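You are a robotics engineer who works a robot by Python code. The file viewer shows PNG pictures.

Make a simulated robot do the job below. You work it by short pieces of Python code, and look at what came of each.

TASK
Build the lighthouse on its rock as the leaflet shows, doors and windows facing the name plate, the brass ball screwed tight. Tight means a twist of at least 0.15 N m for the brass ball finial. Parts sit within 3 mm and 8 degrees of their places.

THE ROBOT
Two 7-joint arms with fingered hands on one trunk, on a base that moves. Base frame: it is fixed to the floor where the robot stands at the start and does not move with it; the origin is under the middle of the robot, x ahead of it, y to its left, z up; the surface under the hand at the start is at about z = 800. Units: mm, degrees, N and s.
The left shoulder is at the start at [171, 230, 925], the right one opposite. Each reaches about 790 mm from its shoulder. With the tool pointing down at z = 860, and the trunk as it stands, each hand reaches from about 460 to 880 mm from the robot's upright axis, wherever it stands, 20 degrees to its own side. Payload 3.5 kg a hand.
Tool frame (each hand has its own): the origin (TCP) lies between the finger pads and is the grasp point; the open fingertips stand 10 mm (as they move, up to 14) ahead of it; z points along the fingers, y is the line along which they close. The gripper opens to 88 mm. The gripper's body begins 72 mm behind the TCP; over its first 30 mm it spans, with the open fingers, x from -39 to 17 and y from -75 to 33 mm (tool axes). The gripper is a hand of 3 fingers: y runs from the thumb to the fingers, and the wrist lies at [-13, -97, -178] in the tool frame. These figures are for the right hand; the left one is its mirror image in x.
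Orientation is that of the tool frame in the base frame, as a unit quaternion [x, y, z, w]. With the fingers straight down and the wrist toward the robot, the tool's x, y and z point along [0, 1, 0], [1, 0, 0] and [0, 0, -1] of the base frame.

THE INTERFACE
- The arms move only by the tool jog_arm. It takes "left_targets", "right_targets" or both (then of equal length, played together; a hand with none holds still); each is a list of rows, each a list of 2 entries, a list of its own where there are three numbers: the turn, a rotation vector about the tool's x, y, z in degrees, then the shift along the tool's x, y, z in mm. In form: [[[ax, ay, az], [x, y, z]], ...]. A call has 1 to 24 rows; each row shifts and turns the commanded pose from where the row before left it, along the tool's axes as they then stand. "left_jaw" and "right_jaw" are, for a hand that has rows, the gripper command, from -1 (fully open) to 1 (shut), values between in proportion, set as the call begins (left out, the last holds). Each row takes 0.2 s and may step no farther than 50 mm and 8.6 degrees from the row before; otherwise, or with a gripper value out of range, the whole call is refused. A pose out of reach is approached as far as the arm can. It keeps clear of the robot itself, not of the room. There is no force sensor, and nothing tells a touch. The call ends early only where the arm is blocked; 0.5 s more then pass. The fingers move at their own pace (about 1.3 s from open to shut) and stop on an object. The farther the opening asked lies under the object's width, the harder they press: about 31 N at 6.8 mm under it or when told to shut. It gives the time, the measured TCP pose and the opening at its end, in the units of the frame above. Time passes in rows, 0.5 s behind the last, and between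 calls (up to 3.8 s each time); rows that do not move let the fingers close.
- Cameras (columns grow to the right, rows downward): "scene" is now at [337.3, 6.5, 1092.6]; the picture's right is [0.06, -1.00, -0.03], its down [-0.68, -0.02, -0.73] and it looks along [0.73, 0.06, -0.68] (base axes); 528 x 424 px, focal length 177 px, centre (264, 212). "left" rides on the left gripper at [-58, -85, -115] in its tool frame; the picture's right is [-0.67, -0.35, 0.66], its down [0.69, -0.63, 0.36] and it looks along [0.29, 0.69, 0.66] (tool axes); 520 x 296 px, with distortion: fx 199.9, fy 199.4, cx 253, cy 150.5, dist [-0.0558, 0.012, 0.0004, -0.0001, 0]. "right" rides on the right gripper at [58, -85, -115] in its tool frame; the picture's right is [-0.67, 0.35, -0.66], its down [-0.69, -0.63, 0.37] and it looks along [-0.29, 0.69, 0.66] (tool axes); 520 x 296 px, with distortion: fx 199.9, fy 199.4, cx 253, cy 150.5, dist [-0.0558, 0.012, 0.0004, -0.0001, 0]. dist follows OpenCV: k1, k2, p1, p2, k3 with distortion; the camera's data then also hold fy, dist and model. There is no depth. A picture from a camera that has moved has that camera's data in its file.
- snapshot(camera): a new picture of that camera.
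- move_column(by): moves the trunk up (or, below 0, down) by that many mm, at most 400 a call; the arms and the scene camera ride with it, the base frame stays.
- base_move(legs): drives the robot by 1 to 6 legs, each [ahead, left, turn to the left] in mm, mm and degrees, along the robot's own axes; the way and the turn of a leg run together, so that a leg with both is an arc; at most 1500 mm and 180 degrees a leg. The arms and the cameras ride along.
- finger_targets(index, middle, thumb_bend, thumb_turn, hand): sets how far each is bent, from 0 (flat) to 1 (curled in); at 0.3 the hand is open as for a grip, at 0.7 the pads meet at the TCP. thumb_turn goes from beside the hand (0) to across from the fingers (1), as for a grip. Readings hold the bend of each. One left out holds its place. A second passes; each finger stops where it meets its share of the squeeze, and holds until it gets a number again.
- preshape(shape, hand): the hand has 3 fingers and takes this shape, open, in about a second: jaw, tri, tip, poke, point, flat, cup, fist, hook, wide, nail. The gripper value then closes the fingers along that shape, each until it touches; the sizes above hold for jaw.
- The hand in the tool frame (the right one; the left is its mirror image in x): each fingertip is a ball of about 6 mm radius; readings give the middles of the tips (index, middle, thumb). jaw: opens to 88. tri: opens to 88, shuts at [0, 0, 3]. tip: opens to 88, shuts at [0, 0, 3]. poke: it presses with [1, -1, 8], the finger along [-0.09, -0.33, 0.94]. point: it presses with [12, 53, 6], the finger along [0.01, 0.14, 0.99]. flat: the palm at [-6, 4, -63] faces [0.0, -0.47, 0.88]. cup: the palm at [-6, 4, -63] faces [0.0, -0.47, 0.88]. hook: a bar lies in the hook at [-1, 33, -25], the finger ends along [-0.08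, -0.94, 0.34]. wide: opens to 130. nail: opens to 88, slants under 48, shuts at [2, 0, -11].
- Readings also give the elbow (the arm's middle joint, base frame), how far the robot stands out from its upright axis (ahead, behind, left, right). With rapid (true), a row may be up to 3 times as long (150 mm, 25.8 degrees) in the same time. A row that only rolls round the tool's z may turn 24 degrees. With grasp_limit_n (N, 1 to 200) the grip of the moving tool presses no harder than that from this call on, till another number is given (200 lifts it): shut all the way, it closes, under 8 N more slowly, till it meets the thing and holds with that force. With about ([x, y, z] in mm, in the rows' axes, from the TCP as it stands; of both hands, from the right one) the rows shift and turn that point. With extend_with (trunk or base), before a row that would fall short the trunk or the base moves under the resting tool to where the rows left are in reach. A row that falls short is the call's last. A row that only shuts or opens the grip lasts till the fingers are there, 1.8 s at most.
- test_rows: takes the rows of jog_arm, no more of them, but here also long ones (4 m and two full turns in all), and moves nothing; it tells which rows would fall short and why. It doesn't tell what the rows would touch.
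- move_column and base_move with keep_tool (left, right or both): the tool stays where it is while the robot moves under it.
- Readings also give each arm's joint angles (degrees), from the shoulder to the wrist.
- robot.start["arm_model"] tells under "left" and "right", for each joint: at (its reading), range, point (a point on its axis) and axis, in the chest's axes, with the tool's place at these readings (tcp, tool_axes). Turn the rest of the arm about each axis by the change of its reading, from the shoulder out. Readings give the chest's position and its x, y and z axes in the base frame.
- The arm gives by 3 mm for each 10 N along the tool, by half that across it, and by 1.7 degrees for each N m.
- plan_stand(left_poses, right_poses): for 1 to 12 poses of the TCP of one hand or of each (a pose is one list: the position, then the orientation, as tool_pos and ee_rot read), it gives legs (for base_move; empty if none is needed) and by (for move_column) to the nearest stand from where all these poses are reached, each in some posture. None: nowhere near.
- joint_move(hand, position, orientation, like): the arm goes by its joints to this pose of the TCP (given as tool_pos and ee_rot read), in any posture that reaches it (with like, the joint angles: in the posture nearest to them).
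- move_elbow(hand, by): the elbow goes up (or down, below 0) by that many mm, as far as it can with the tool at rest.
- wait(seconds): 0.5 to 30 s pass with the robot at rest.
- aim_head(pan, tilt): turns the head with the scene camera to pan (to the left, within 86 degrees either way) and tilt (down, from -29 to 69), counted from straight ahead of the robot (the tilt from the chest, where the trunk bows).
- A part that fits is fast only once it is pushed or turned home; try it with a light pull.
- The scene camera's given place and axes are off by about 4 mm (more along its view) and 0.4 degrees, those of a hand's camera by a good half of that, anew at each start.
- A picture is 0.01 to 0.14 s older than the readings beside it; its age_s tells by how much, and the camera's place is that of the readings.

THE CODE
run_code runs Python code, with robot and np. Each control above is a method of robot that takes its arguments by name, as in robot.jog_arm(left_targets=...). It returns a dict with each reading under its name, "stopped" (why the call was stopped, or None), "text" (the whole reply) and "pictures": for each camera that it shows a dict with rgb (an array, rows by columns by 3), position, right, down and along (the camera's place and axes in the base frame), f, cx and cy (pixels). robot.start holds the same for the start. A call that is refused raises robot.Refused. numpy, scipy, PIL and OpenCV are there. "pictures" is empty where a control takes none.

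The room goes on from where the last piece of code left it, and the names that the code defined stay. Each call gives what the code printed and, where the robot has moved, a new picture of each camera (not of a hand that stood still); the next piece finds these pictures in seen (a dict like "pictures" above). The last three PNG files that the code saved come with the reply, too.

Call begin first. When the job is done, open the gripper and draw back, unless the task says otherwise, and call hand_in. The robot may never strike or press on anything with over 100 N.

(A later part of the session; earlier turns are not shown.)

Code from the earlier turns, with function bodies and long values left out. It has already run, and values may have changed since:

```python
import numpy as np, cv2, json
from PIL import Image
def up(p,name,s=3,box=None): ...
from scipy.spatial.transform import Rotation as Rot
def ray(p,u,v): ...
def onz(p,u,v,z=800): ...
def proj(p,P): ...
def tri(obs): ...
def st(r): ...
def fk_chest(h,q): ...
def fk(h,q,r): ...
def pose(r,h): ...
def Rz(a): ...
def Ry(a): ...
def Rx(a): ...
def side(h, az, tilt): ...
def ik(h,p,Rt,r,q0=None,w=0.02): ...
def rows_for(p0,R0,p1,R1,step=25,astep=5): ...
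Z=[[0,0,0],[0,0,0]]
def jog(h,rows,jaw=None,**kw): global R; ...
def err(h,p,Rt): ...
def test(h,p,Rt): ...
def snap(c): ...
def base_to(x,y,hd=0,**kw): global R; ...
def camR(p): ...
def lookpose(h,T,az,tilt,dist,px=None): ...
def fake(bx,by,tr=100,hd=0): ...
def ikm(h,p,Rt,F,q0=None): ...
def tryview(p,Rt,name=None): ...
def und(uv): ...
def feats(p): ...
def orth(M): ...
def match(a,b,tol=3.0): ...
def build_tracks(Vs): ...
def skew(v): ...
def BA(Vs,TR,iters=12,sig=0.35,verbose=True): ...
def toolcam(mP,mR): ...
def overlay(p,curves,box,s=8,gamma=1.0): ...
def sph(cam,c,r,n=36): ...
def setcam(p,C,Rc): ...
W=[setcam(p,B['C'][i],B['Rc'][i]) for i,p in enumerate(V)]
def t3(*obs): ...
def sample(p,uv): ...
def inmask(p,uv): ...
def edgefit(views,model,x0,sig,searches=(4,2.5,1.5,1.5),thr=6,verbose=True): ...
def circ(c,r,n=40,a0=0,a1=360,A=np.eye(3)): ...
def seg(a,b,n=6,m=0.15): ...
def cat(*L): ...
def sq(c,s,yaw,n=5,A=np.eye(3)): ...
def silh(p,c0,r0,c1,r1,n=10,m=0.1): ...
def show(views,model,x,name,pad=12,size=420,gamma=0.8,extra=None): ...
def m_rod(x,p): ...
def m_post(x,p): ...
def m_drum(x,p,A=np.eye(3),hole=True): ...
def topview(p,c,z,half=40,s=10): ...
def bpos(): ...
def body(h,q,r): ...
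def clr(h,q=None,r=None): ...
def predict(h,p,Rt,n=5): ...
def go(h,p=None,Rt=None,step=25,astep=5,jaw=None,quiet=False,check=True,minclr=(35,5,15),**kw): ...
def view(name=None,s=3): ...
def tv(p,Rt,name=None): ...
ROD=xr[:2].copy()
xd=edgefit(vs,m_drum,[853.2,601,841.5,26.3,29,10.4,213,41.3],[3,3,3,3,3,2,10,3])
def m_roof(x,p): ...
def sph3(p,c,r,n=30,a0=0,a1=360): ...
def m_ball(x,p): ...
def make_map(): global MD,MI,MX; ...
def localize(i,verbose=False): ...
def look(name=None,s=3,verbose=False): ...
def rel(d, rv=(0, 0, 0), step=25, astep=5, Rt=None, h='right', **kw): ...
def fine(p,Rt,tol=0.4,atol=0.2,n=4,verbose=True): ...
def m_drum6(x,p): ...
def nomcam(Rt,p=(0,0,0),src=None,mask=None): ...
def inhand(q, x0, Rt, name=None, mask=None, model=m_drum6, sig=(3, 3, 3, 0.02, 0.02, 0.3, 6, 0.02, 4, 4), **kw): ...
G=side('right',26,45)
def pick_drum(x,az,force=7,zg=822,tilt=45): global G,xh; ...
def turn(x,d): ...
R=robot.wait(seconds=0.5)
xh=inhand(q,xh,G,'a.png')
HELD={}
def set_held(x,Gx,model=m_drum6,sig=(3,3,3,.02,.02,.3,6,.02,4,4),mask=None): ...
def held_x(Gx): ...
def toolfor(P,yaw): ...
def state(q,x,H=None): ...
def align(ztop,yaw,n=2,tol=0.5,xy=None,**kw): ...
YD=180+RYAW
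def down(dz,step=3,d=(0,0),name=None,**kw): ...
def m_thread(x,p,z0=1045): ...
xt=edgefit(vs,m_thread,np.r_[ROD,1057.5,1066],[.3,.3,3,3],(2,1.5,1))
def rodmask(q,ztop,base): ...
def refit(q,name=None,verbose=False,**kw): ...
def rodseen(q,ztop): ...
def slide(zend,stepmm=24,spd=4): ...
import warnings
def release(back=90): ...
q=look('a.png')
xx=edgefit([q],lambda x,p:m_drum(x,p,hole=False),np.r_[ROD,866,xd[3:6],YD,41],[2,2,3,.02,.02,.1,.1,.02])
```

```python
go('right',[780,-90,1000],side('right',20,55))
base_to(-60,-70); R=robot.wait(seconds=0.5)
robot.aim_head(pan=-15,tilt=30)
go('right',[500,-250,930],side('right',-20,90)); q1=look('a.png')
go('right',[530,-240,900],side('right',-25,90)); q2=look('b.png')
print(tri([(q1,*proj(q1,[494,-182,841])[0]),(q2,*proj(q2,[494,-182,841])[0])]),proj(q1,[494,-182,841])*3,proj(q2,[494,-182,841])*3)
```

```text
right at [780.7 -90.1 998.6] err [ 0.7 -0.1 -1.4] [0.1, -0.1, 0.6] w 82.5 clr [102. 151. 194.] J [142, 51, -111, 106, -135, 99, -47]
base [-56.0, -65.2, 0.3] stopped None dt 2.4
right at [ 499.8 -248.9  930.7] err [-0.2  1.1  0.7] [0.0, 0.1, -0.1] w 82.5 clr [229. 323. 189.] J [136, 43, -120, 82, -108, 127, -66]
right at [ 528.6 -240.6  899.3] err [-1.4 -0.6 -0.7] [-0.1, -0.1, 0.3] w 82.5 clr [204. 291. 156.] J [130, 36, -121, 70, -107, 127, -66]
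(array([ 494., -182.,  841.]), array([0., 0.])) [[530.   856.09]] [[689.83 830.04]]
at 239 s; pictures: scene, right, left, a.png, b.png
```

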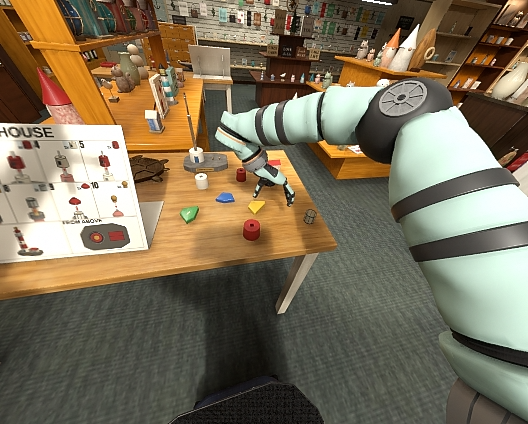

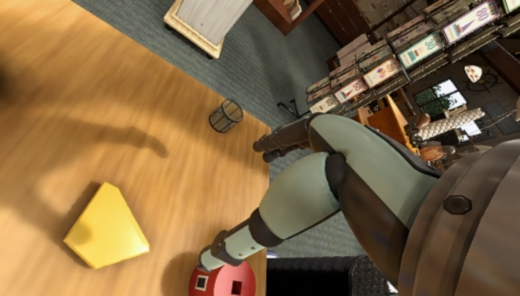

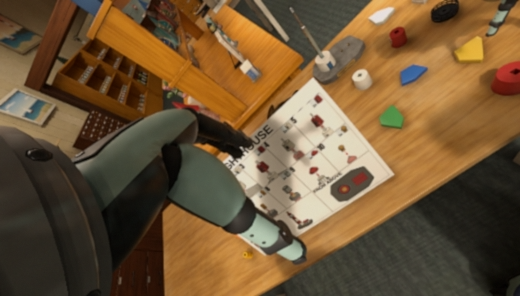

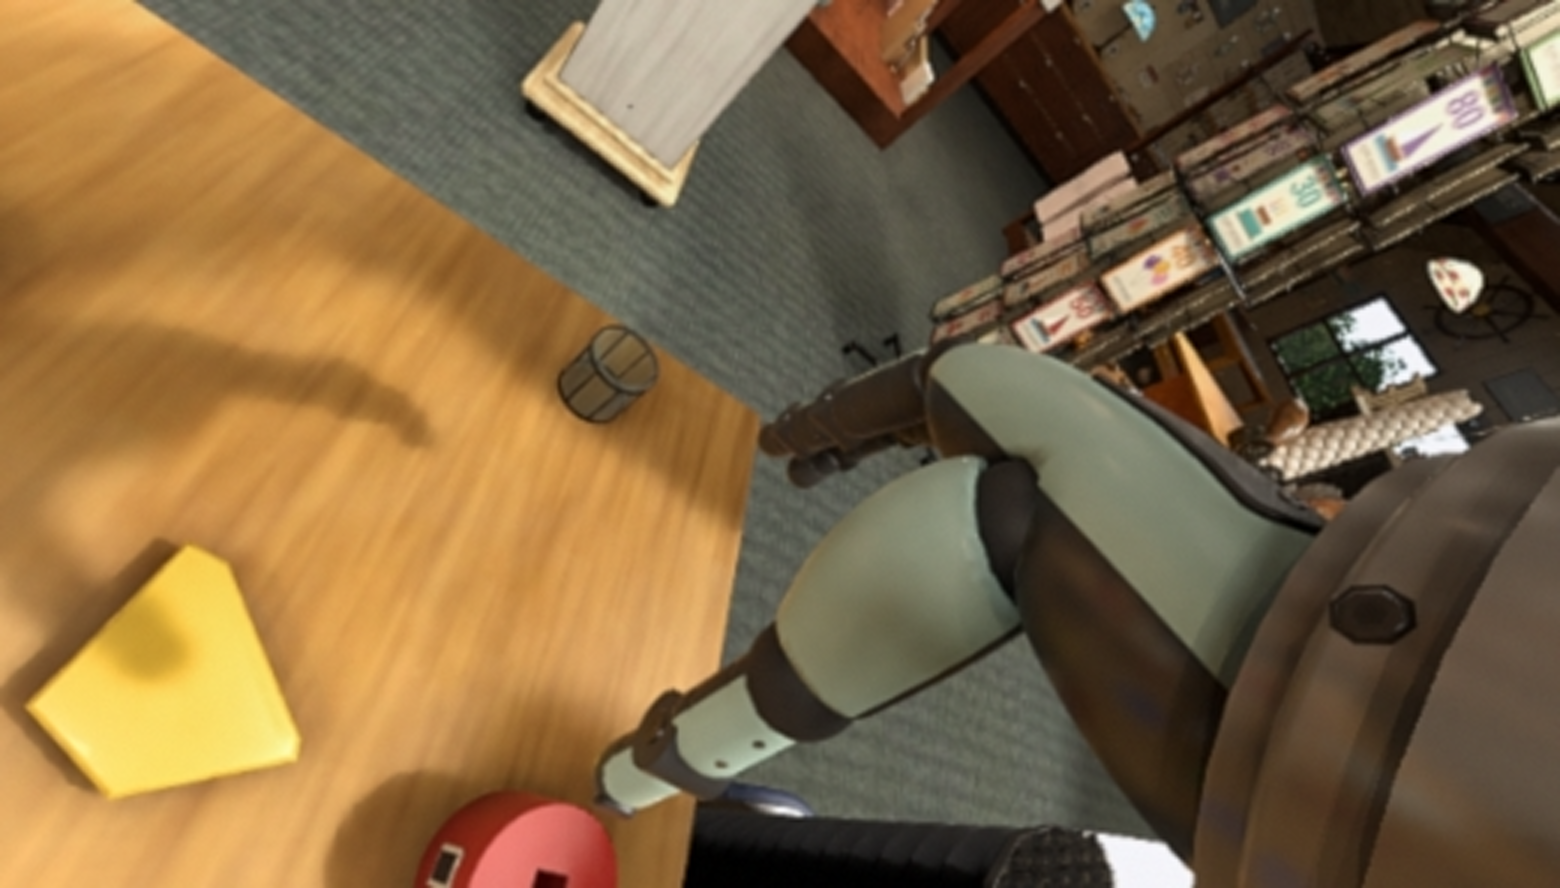

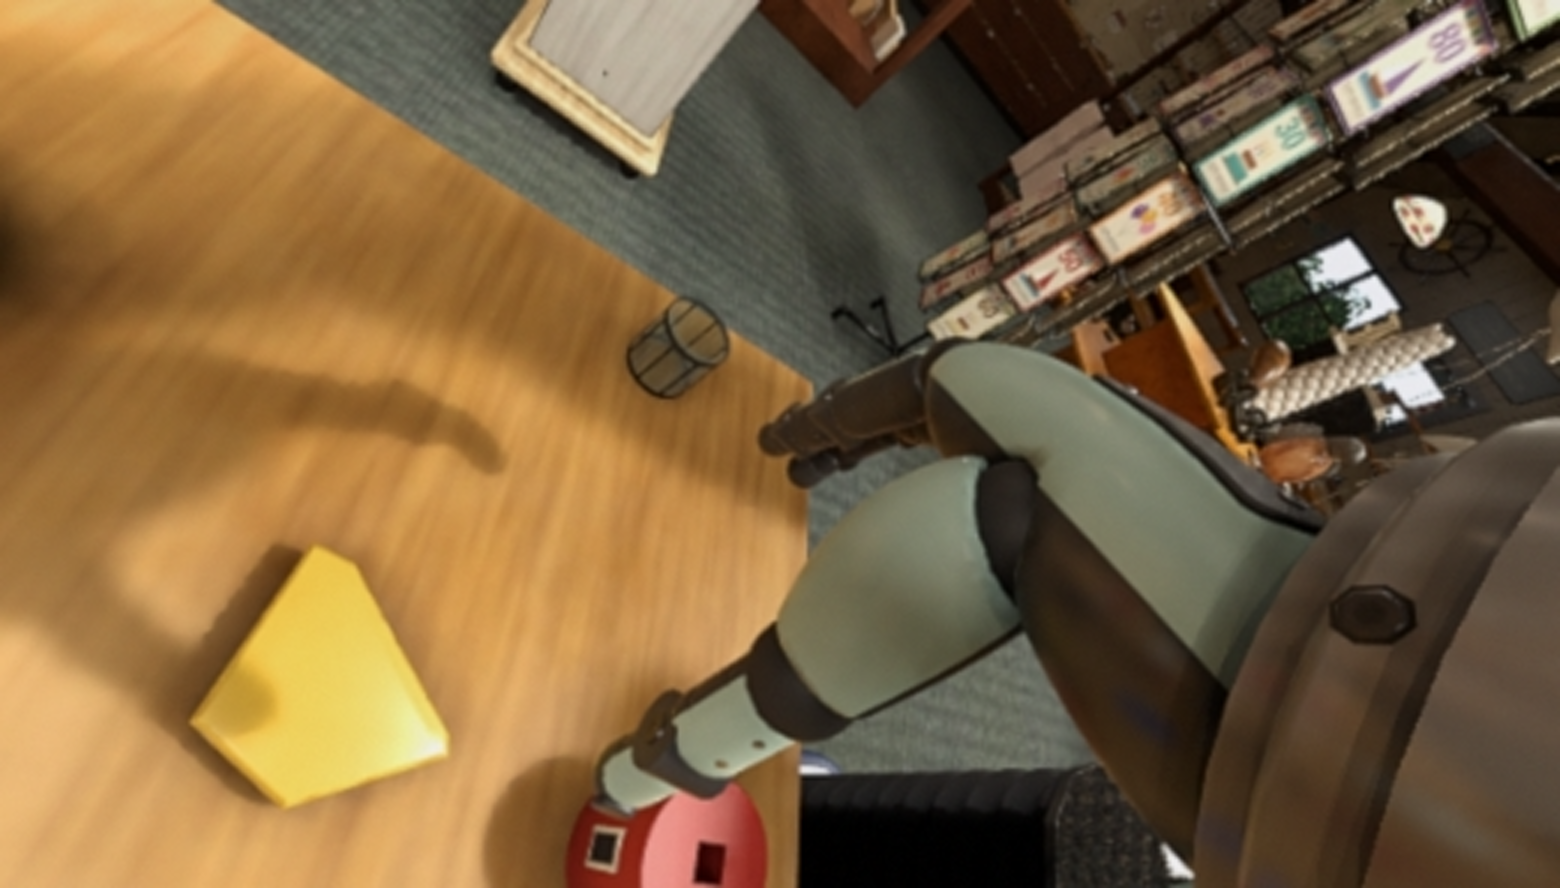

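```python
print(onz(q2,710/3,863/3,841),onz(q1,549/3,880/3,841))
c=onz(q2,710/3,863/3,841)
go('right',[c[0]-10,c[1]+45,890],side('right',-20,90)); q3=look('a.png')
Image.fromarray(np.hstack([topview(q2,c,841,40,7),topview(q3,c,841,40,7)])).save('b.png')
```

```text
[ 485.73 -173.4   841.  ] [ 486.31 -176.42  841.  ]
right at [ 476.4 -127.9  891.2] err [0.67 0.5  1.2 ] [0.1, 0.1, -0.5] w 82.5 clr [127. 313. 148.] J [132, 25, -114, 73, -103, 129, -56]
at 240 s; pictures: scene, right, a.png, b.png
```

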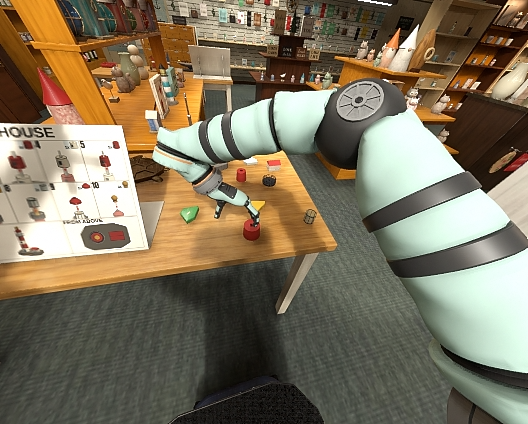

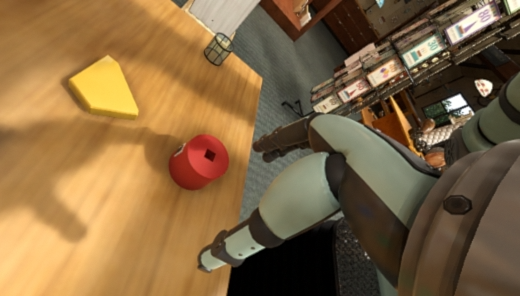

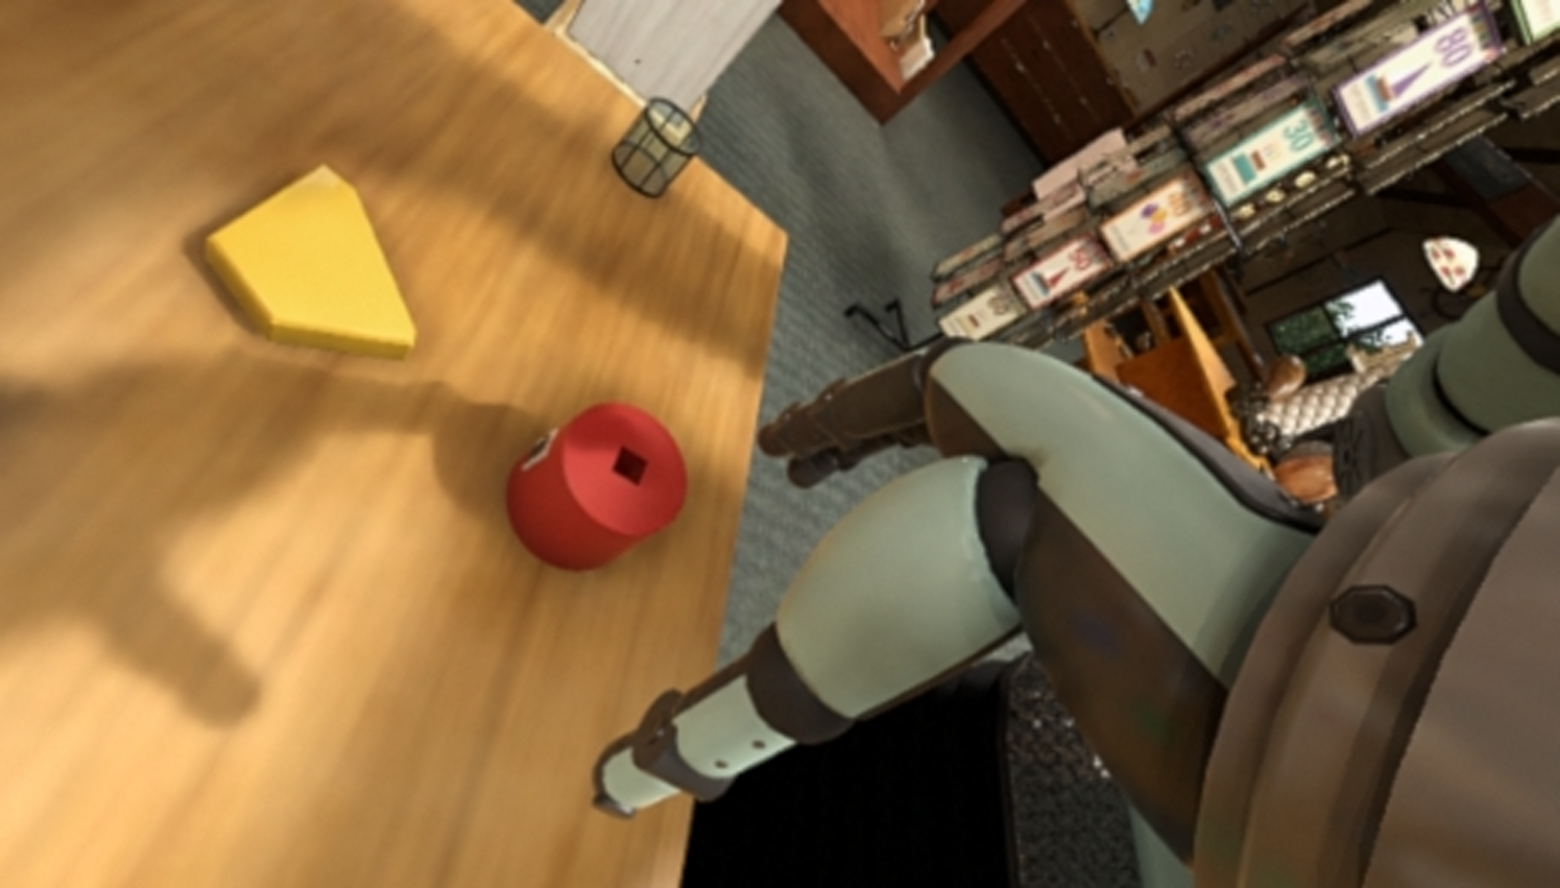

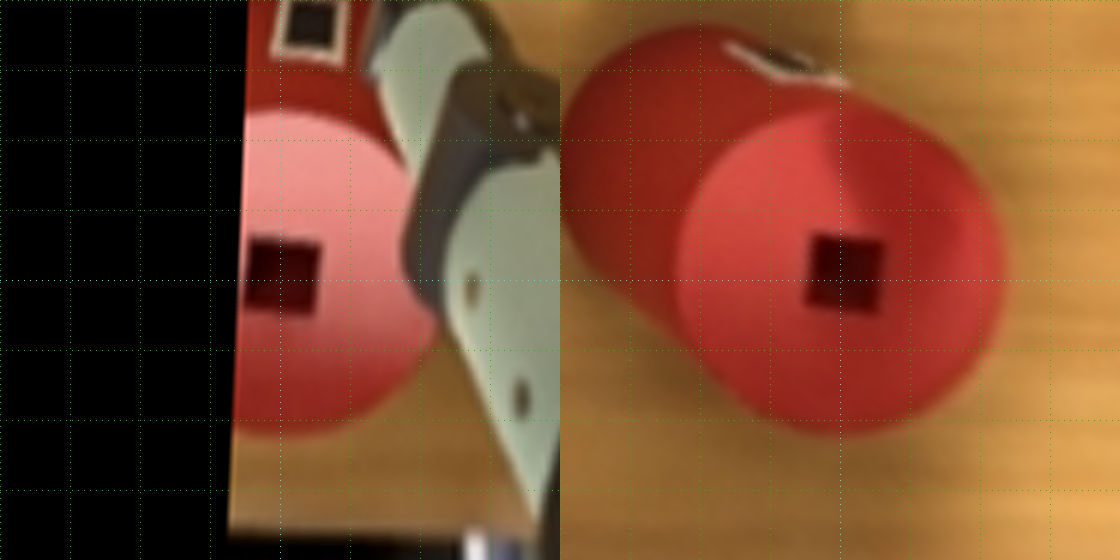

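```python
xB=edgefit([q2,q3],m_drum,[486.5,-173.8,841,23.5,26.2,10.4,-6,41.1],[3,3,1,1,1,.5,5,.3])
def spin(x,az0,az1,to=None,zg=824,force=10):
    x=np.array(x,float); G0=side('right',az0,90); G1=side('right',az1,90); off=np.array([1.3,0,0])
    P0=np.r_[x[:2],zg]+Rz(az0)@off; to=x[:2] if to is None else np.array(to,float); P1=np.r_[to,zg]+Rz(az1)@off
    go('right',P0+[0,0,45],G0,quiet=True)
    t=test('right',P0,G0); assert 'would fall short' not in t,t
    q=look(); rel(P0+[0,0,2]-q['tp'],Rot.from_matrix(G0@q['tR'].T).as_rotvec(degrees=True),Rt=q['tR'],step=10)
    q=look(); xa=edgefit([q],m_drum,x,[3,3,.4,.02,.02,.3,6,.02])
    rel(np.r_[xa[:2],xa[2]-41.2+zg-800]+Rz(az0)@off-q['tp'],Rt=G0,step=3)
    t=test('right',P1+[0,0,10],G1); assert 'would fall short' not in t,t
    jog('right',[Z],jaw=1,grasp_limit_n=force); jog('right',[Z]); print('w',R['right_gripper_width'],R['right_fingertips'])
    rel([0,0,10],Rt=G0,step=5)
    jog('right',rows_for(P0,G0,P1,G1,20,6))
    e=err('right',P1+[0,0,10],G1); print('after turn',e,R['right_joint angles']); assert np.linalg.norm(e[0])<5
    q=look(); rel([0,0,-7],Rt=G1,step=3.5); rel([0,0,-3.3],Rt=G1,step=1.7)
    jog('right',[Z,Z],jaw=-1)
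    xa[:2]=to; xa[6]+=az1-az0; q=look(); xa=edgefit([q],m_drum,xa,[3,3,.4,.02,.02,.3,6,.02]); show([q],m_drum,xa,'a.png',size=600)
    rel([0,0,45],Rt=G1,step=10)
    return xa
xB=spin(xB,0,81)
```

```text
fit [ 486.94 -173.49  841.56   23.31   25.83   10.53   -6.13   41.67] n [35, 93] medabs [0.22, 0.13]
fit [ 487.58 -173.16  841.14   23.32   25.82   10.41   -2.1    41.67] n [33] medabs [0.25]
w 52.3 [[6.2, 35.0, 5.6], [-10.5, 33.9, 3.2], [0.6, -24.2, 1.9]]
after turn (array([-1.45,  0.61, -1.8 ]), array([0.19, 0.31, 0.24])) [130.5, 52.4, -118.0, 118.7, -138.2, 71.1, -86.2]
fit [ 492.42 -175.6   840.69   23.32   25.82   10.41   78.9    41.67] n [30] medabs [0.5]
at 260 s; pictures: scene, right, a.png
```

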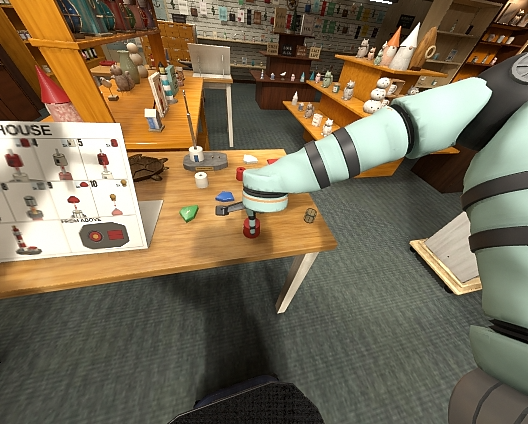

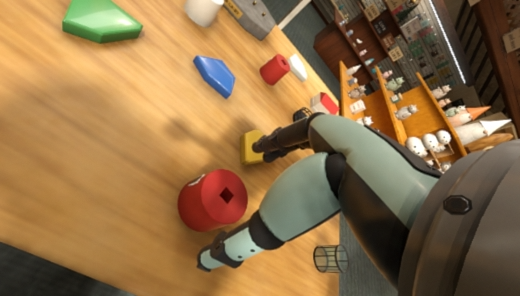

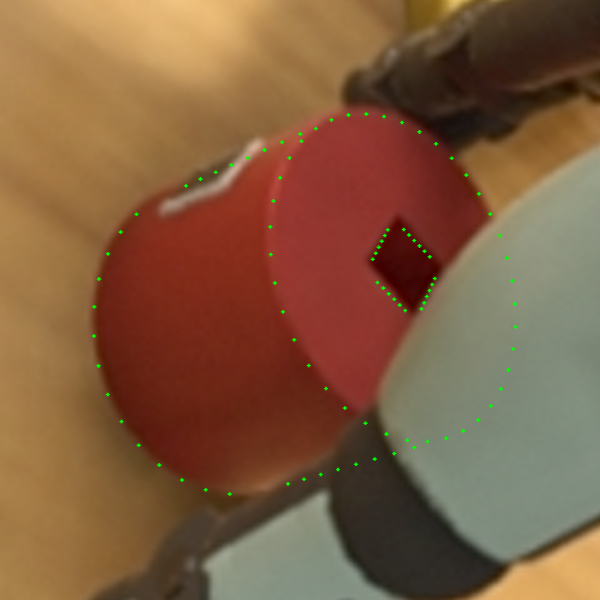

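```python
q=look(); xB[:2]=[493,-176]; xB[6]=75; xB[2]=841.3; xB[7]=41.3
xB=edgefit([q],m_drum,xB,[3,3,.4,.02,.02,.3,6,.02],(5,3,2,1.5)); show([q],m_drum,xB,'b.png',size=500)
xB=spin(xB,0,156-xB[6])
q=look(); xB=edgefit([q],m_drum,xB,[4,4,.4,.02,.02,.3,6,.02],(6,4,3,2,1.5)); show([q],m_drum,xB,'c.png',size=500)
```

```text
fit [ 492.16 -175.13  841.96   23.32   25.83   10.41   73.54   41.3 ] n [75] medabs [0.22]
fit [ 492.61 -174.5   841.6    23.32   25.82   10.41   73.54   41.3 ] n [33] medabs [0.23]
w 44.1 [[5.2, 28.8, 3.0], [-10.7, 29.0, 3.1], [-0.2, -26.9, 1.9]]
after turn (array([-0.83, -0.66,  0.3 ]), array([ 0.25,  0.06, -0.08])) [131.1, 52.7, -119.0, 117.9, -137.6, 68.8, -86.9]
fit [ 493.94 -175.87  841.55   23.32   25.83   10.41  156.     41.3 ] n [31] medabs [0.37]
fit [ 493.99 -175.9   841.58   23.31   25.83   10.34  154.67   41.3 ] n [73] medabs [0.24]
at 283 s; pictures: scene, right, b.png, a.png, c.png
```

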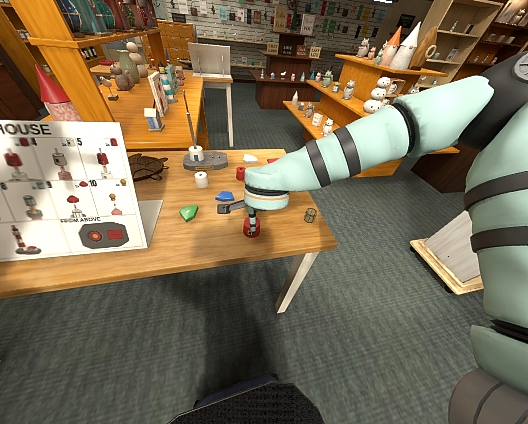

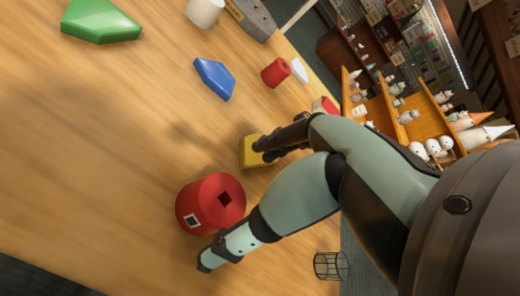

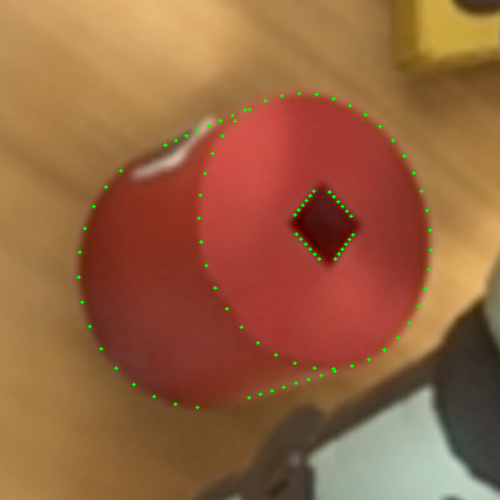

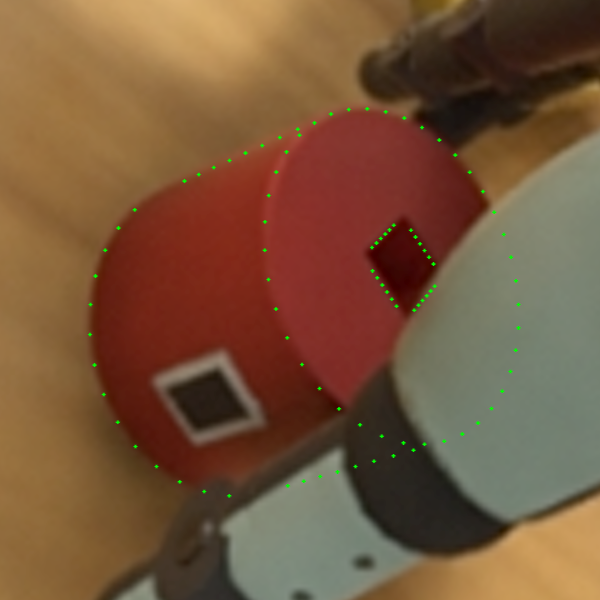

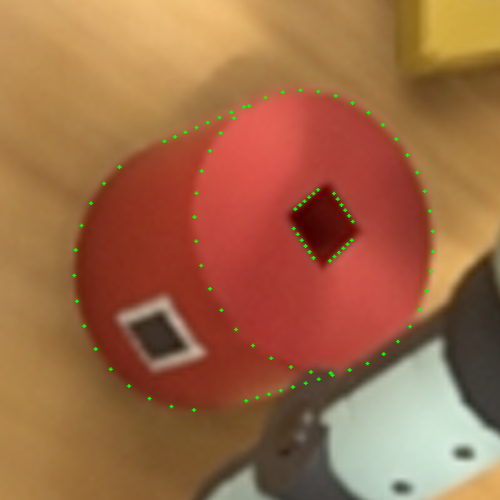

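```python
go('right',[480,-180,930],side('right',10,70))
base_to(-130,-60); R=robot.wait(seconds=0.5)
pick_drum(xB,2,force=10)
```

```text
right at [ 479.6 -179.7  930.3] err [-0.4  0.3  0.3] [0.0, 0.1, 0.3] w 86.5 clr [205. 402. 179.] J [141, 44, -112, 110, -123, 110, -44]
base [-132.1, -63.9, -0.2] stopped None dt 1.6
right at [ 493.2 -174.5  876.5] err [-0.09  1.42 -0.5 ] [-0.0, 0.2, -0.1] w 86.5 clr [198. 427. 100.] J [130, 34, -118, 99, -143, 106, -17]
fit [  0.69   0.54  16.76  23.31  25.83  10.42 154.14  41.3    0.05   0.03] n [55] medabs [0.24]
offset [-0.01  0.52 -2.54]
w 52.5 [[5.2, 35.2, 4.9], [-10.1, 30.5, 3.5], [0.3, -27.4, 2.8]]
fit [  0.13  -1.75  19.86  23.31  25.84  10.45 152.96  41.3    1.98  -0.09] n [64] medabs [0.14]
fit [ -0.21  -1.62  19.59  23.31  25.84  10.4  154.21  41.3    1.76   1.28] n [63] medabs [0.18]
at 297 s; pictures: scene, right, left, a.png
```

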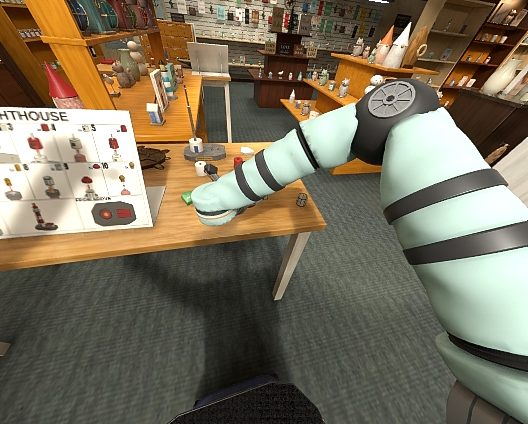

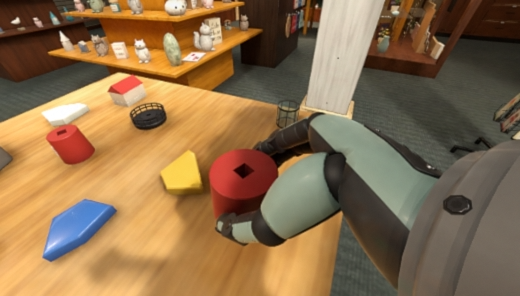

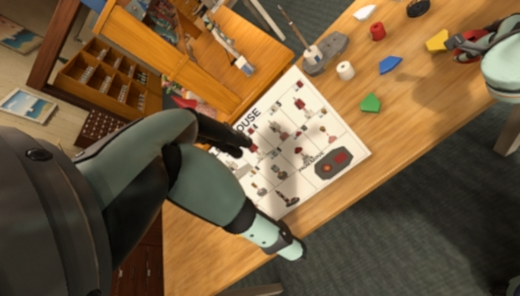

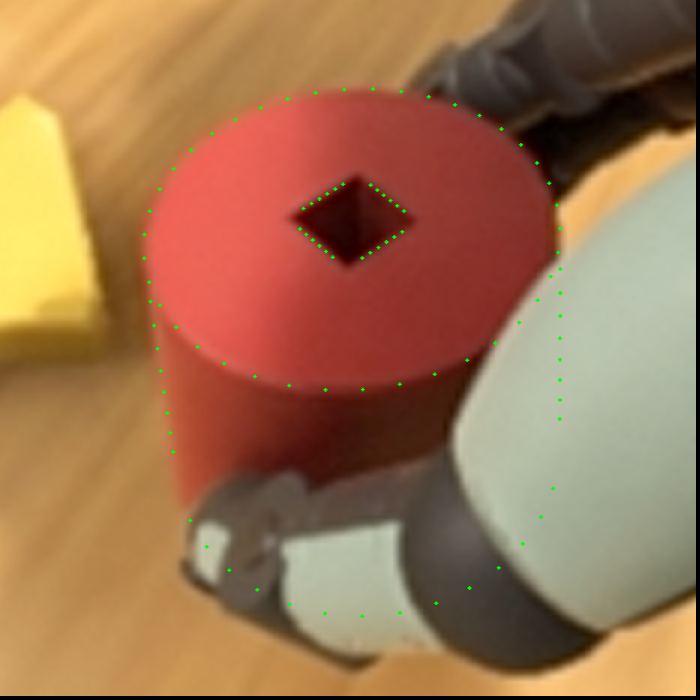

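```python
print(R['right_gripper_width'],R['right_fingertips'],R['right_bend'])
jog('right',[Z,Z],jaw=1,grasp_limit_n=12); print(R['right_gripper_width'],R['right_fingertips'],R['right_bend'])
q=look(); xh=inhand(q,xh,G)
```

```text
52.3 [[5.2, 35.1, 5.4], [-9.6, 30.4, 4.3], [0.5, -27.5, 1.7]] [0.42, 0.48, 0.51, 1.0]
51.7 [[5.6, 33.2, 6.3], [-9.0, 31.3, 4.0], [0.5, -27.5, 1.7]] [0.44, 0.48, 0.51, 1.0]
fit [ -0.11  -1.73  19.7   23.31  25.84  10.43 154.05  41.3    1.74   1.2 ] n [63] medabs [0.24]
at 298 s; pictures: scene
```

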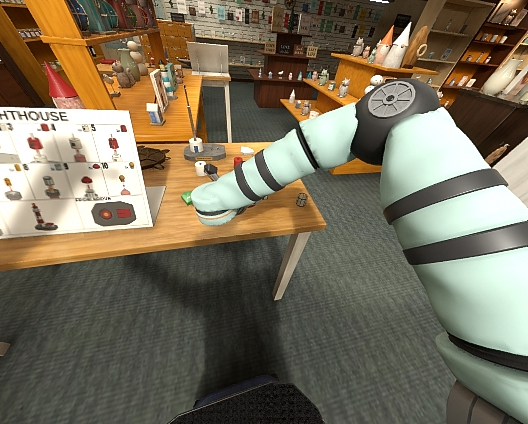

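```python
rel([0,0,-45],Rt=G,step=8); rel([0,0,-4.5],Rt=G,step=2)
R=robot.finger_targets(index=0.6,hand='right'); print(R['right_gripper_width'],R['right_fingertips'],R['right_bend'],R['right_shape'])
q=look(); xh=inhand(q,xh,G)
rel([0,0,30],Rt=G,step=8); print(R['right_gripper_width'],R['right_fingertips'],R['right_bend'])
q=look(); xh=inhand(q,xh,G,'a.png')
```

```text
41.7 [[5.8, 28.1, 6.6], [-9.3, 30.2, 4.5], [0.5, -28.1, 2.1]] [0.47, 0.48, 0.51, 1.0] fingers
fit [  0.29  -0.17  19.89  23.31  25.84  10.45 155.49  41.3    1.67   1.48] n [64] medabs [0.12]
41.7 [[5.9, 28.3, 6.4], [-9.3, 30.2, 4.5], [0.5, -28.1, 2.1]] [0.47, 0.48, 0.51, 1.0]
fit [  0.64  -0.59  19.28  23.31  25.84  10.47 155.49  41.3    0.51   2.31] n [64] medabs [0.23]
at 302 s; pictures: scene, right, a.png
```

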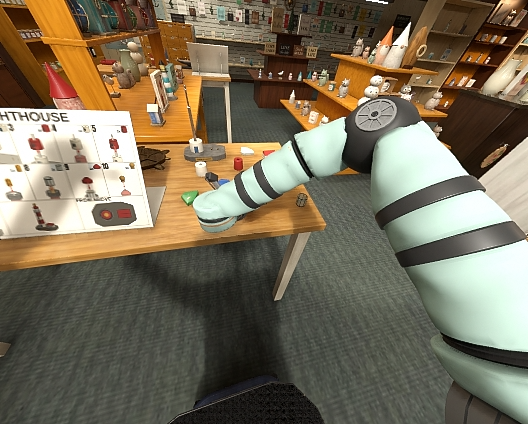

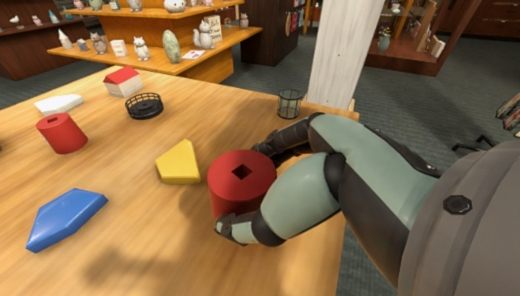

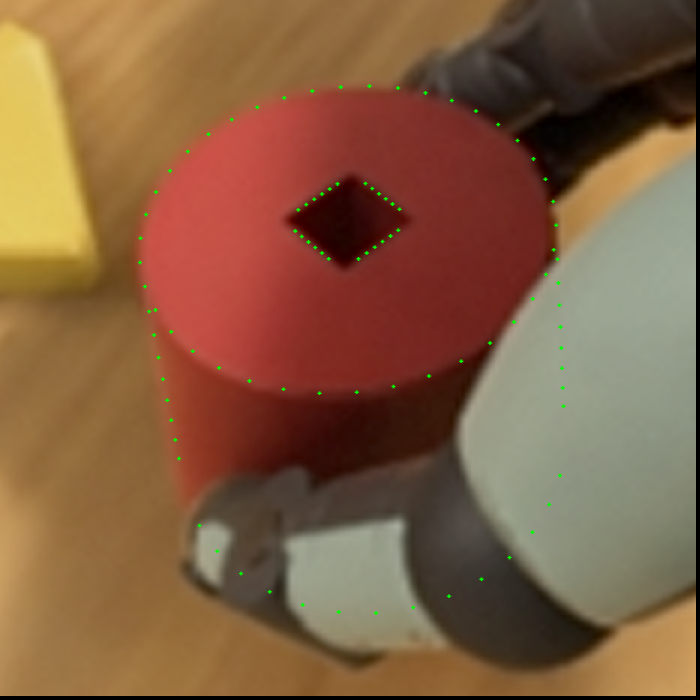

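```python
set_held(xh,G)
def to_rod(yaw,zabove,bx=165,by=25,via=True):
    p,Rt=toolfor(np.r_[ROD,zabove+6],yaw)
    if via:
        go('right',bpos()+[620,-130,1000],Rt,quiet=True)
        go('right',bpos()+[620,-130,max(1120,p[2]+15)],Rt,quiet=True)
        b=bpos()
        if abs(b[1]-by)>150: base_to(min(b[0],120),b[1]) if b[0]>125 else None; base_to(min(b[0],120),by)
        base_to(bx,by); globals()['R']=robot.wait(seconds=0.5)
    q=look(); x=refit(q); p,Rt=toolfor(np.r_[ROD,zabove+6],yaw)
    go('right',p+[-40,-20,8],Rt,quiet=True); go('right',p,Rt)
def align(ztop,yaw,n=2,tol=0.7,xy=None,gain=0.7,**kw):
    xy=ROD if xy is None else xy
    for k in range(n+1):
        q=look(); x=refit(q,**kw); state(q,x)
        p,Rt=toolfor(np.r_[xy,ztop],x[6] if yaw is None else yaw); d=p-q['tp']; rv=Rot.from_matrix(Rt@q['tR'].T).as_rotvec(degrees=True)
        if k==n or (np.linalg.norm(d[:2])<tol and abs(d[2])<1.5 and np.linalg.norm(rv)<0.8): break
        if np.linalg.norm(d[:2])<2: d[:2]*=gain
        if np.linalg.norm(rv)<2: rv*=gain
        rel(d,rv,Rt=q['tR'],step=5)
    return q,x
to_rod(YD,1120)
q,x=align(1120,YD); refit(q,'a.png'); up(snap('scene'),'b.png',6,(150,20,300,200))
```

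```text
base [172.1, 32.0, -0.1] stopped None dt 2.3
right at [ 897.7  -24.2 1105.3] err [ 0.19 -1.   -1.06] [-0.1, 0.1, -0.1] w 41.4 clr [146.  89. 193.] J [143, 35, -110, 68, -129, 89, -60]
v104 top [-0.18 -0.51] bot [-0.37 -0.43] ztop 1125.0 yaw 176.0 tilt [0.11 0.25] | hand c [ 14.36   0.09 -13.85] tcp [ 897.46  -23.87 1105.02]
v105 top [ 0.37 -0.55] bot [ 0.31 -0.42] ztop 1120.5 yaw 176.3 tilt [0.18 0.09] | hand c [ 14.37   0.08 -13.88] tcp [ 898.1   -23.91 1100.5 ]
at 311 s; pictures: scene, right, left, a.png, b.png
```

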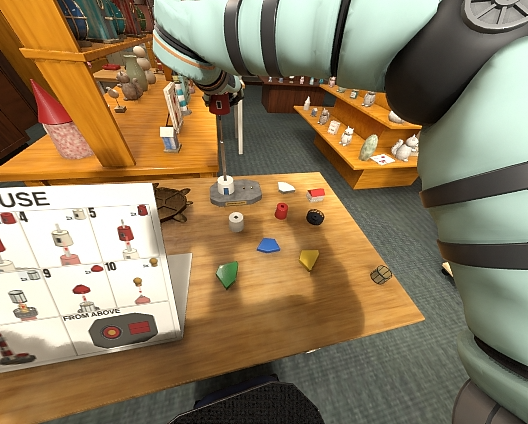

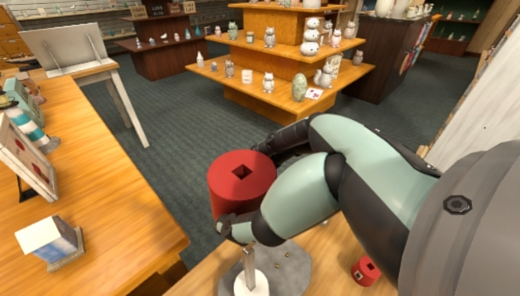

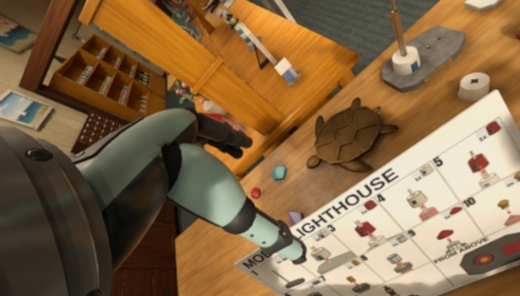

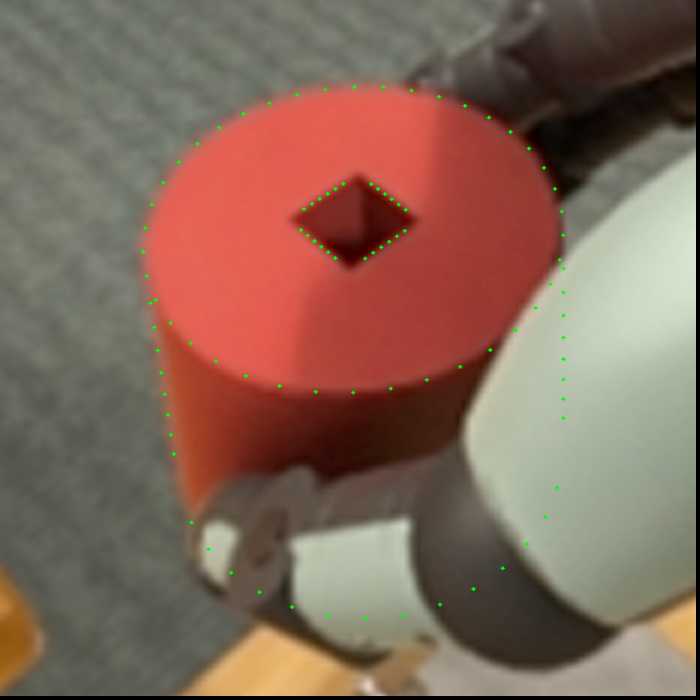

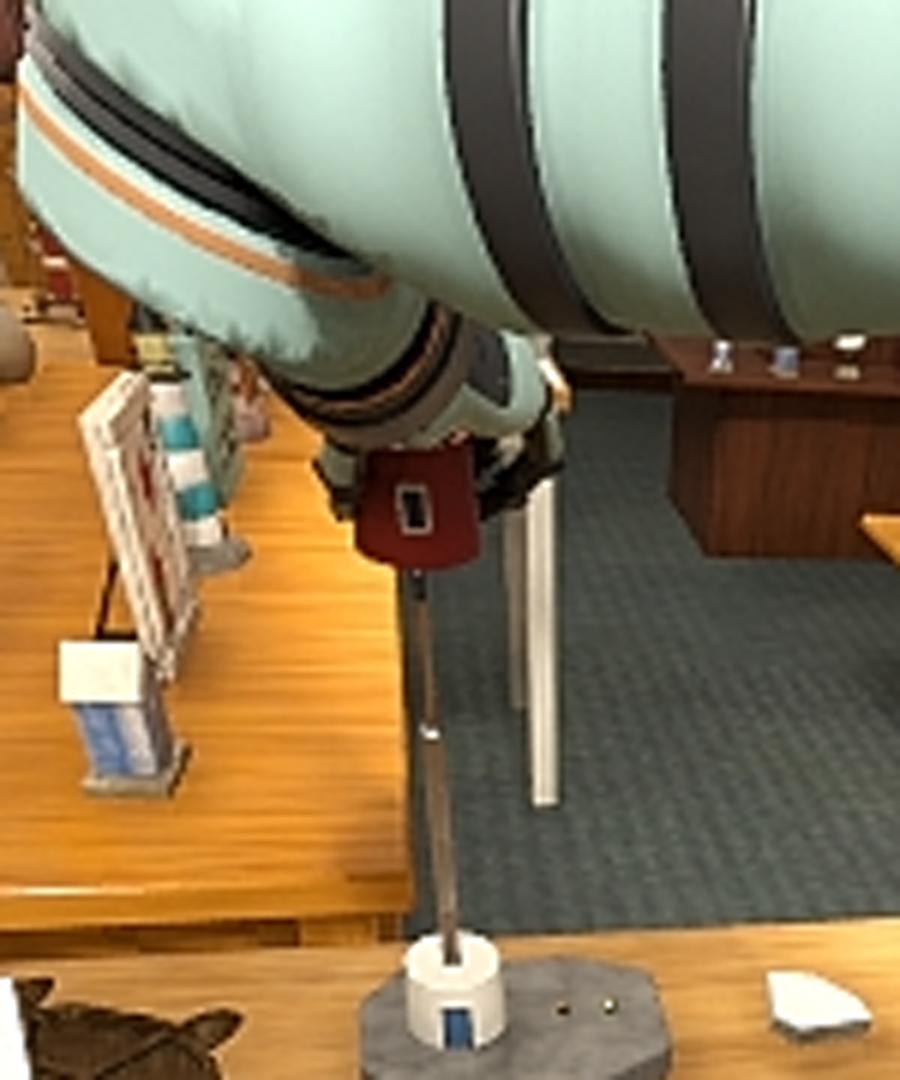

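```python
def thread_drum():
    c0=HELD['c'].copy()
    def chk(q):
        dc=q['tR']@(HELD['c']-c0); assert dc[2]<1.8 and np.linalg.norm(dc[:2])<2.2 and not R['stopped'],dc
    q,x=down(17,3); chk(q)
    q,x=down(28,5); chk(q)
    q,x=down(26,5); chk(q)
    rs=rodseen(q,q['tp'][2]+x[2]); A=Rot.from_rotvec([x[8],x[9],0],degrees=True).as_matrix()
    off=(q['tp']+x[:3]-A[:,2]*30)[:2]-ROD-rs; print('rod seen',rs,'drum off',off)
    q,x=down(q['tp'][2]+x[2]-1044,2,d=-0.7*off); chk(q)
    for k in range(4):
        q,x=down(4,2); chk(q); rs=rodseen(q,q['tp'][2]+x[2]); print('   off',(q['tp']+x[:3])[:2]-ROD-rs)
    return q,x
q,x=thread_drum(); refit(q,'a.png')
```

```text
v106 top [ 1.21 -0.49] bot [ 1.14 -0.43] ztop 1103.4 yaw 176.3 tilt [0.09 0.1 ] | hand c [ 14.38   0.05 -13.89] tcp [ 898.94  -23.89 1083.41]
v107 top [ 0.01 -0.7 ] bot [ 0.1  -0.66] ztop 1074.1 yaw 176.4 tilt [ 0.06 -0.13] | hand c [ 14.34   0.01 -13.95] tcp [ 897.83  -24.11 1054.12]
v108 top [-0.24  0.29] bot [-0.18  0.33] ztop 1048.0 yaw 176.0 tilt [ 0.05 -0.09] | hand c [ 14.28  -0.05 -14.  ] tcp [ 897.69  -23.14 1027.96]
rod seen [-1.18  0.8 ] drum off [ 0.99 -0.48]
v109 top [-1.41 -0.63] bot [-1.65 -0.52] ztop 1044.9 yaw 176.6 tilt [0.14 0.33] | hand c [ 14.36  -0.17 -14.17] tcp [ 896.62  -24.16 1024.71]
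v110 top [-0.83  0.29] bot [-0.64  0.66] ztop 1040.4 yaw 176.2 tilt [ 0.52 -0.27] | hand c [ 14.37   0.08 -13.93] tcp [ 896.93  -23.07 1020.44]
   off [ 0.13 -0.5 ]
v111 top [0.05 0.77] bot [-0.54  0.78] ztop 1038.1 yaw 174.9 tilt [0.02 0.82] | hand c [ 14.68  -0.31 -13.81] tcp [ 897.67  -23.04 1017.95]
   off [0.8  0.03]
v112 top [-1.07  0.38] bot [-0.72  1.08] ztop 1033.9 yaw 175.9 tilt [ 0.97 -0.48] | hand c [ 14.3   -0.27 -14.24] tcp [ 897.06  -23.19 1013.7 ]
   off [-0.23 -0.64]
v113 top [-0.71  0.67] bot [-0.71  1.2 ] ztop 1029.4 yaw 175.0 tilt [0.73 0.01] | hand c [ 14.36  -0.36 -14.29] tcp [ 897.45  -23.   1009.16]
   off [ 0.45 -0.76]
at 319 s; pictures: scene, right, a.png
```

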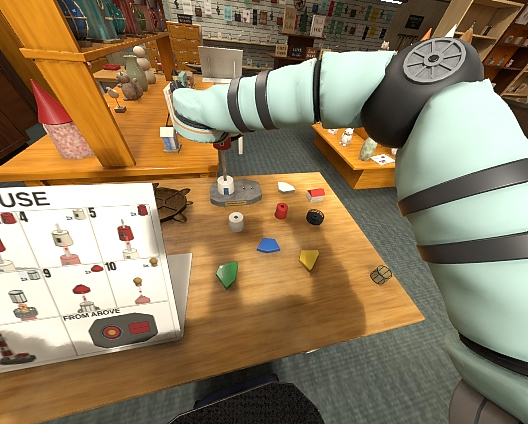

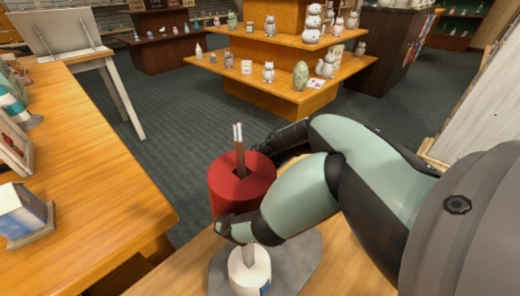

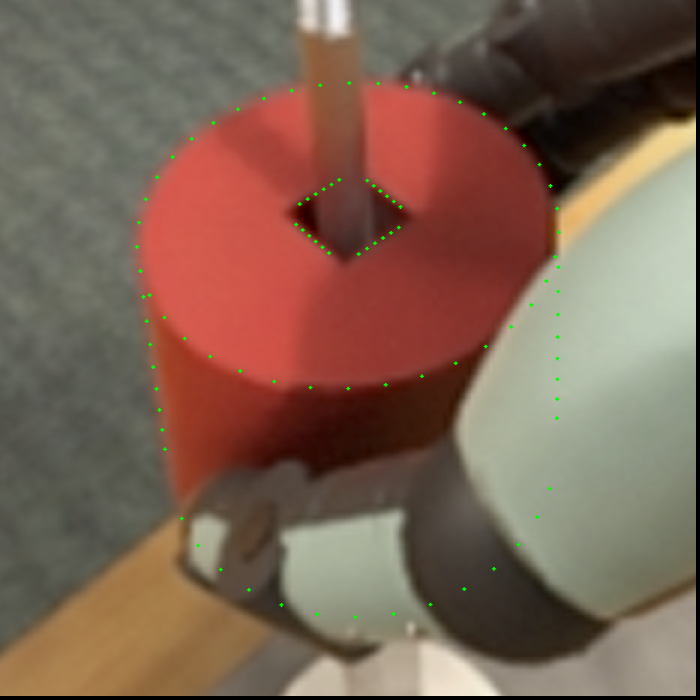

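```python
q,x=down(15,3,d=(0,0.4))
q,x=slide(914)
zt=q['tp'][2]+x[2]
assert zt<917
q,x=down(zt-908.0,1.5)
release()
q=look('a.png')
xx=edgefit([q],lambda x,p:m_drum(x,p,hole=False),np.r_[ROD,908.5,xB[3:6],YD,41],[1,1,3,.02,.02,.1,.1,.02])
```

```text
v114 top [-0.39  0.49] bot [-0.77  0.88] ztop 1014.6 yaw 175.6 tilt [0.54 0.53] | hand c [ 14.46  -0.22 -13.85] tcp [897.36 -23.19 994.61]
v115 top [-0.56  1.07] bot [-0.6   1.07] ztop 988.9 yaw 177.1 tilt [0.01 0.07] | hand c [ 14.12  -0.24 -13.79] tcp [897.38 -22.56 969.16]
v116 top [-0.72  0.46] bot [-0.87  0.37] ztop 965.5 yaw 177.9 tilt [-0.13  0.21] | hand c [ 14.4   -0.04 -13.49] tcp [896.78 -23.12 945.83]
v117 top [0.14 0.85] bot [-0.43  0.62] ztop 940.2 yaw 178.1 tilt [-0.33  0.8 ] | hand c [ 14.21  -0.04 -13.39] tcp [897.69 -22.7  920.71]
v118 top [-0.31  0.95] bot [-1.18  0.65] ztop 917.0 yaw 179.2 tilt [-0.42  1.21] | hand c [ 14.36  -0.24 -13.5 ] tcp [897.3  -22.8  897.35]
v119 top [-0.2   1.33] bot [-0.99  1.23] ztop 914.8 yaw 175.3 tilt [-0.13  1.1 ] | hand c [ 14.48  -0.21 -13.48] tcp [897.3  -22.44 895.02]
v120 top [0.19 1.04] bot [-0.91  0.69] ztop 909.7 yaw 176.9 tilt [-0.48  1.53] | hand c [ 15.03   0.11 -13.07] tcp [896.99 -22.68 889.85]
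w 78.9 [[5.4, 49.2, 2.1], [-9.6, 50.6, 3.3], [0.0, -50.3, 0.6]]
fit [897.5  -21.67 909.59  23.31  25.83  10.34 176.3   41.  ] n [64] medabs [0.21]
at 333 s; pictures: scene, right, a.png
```

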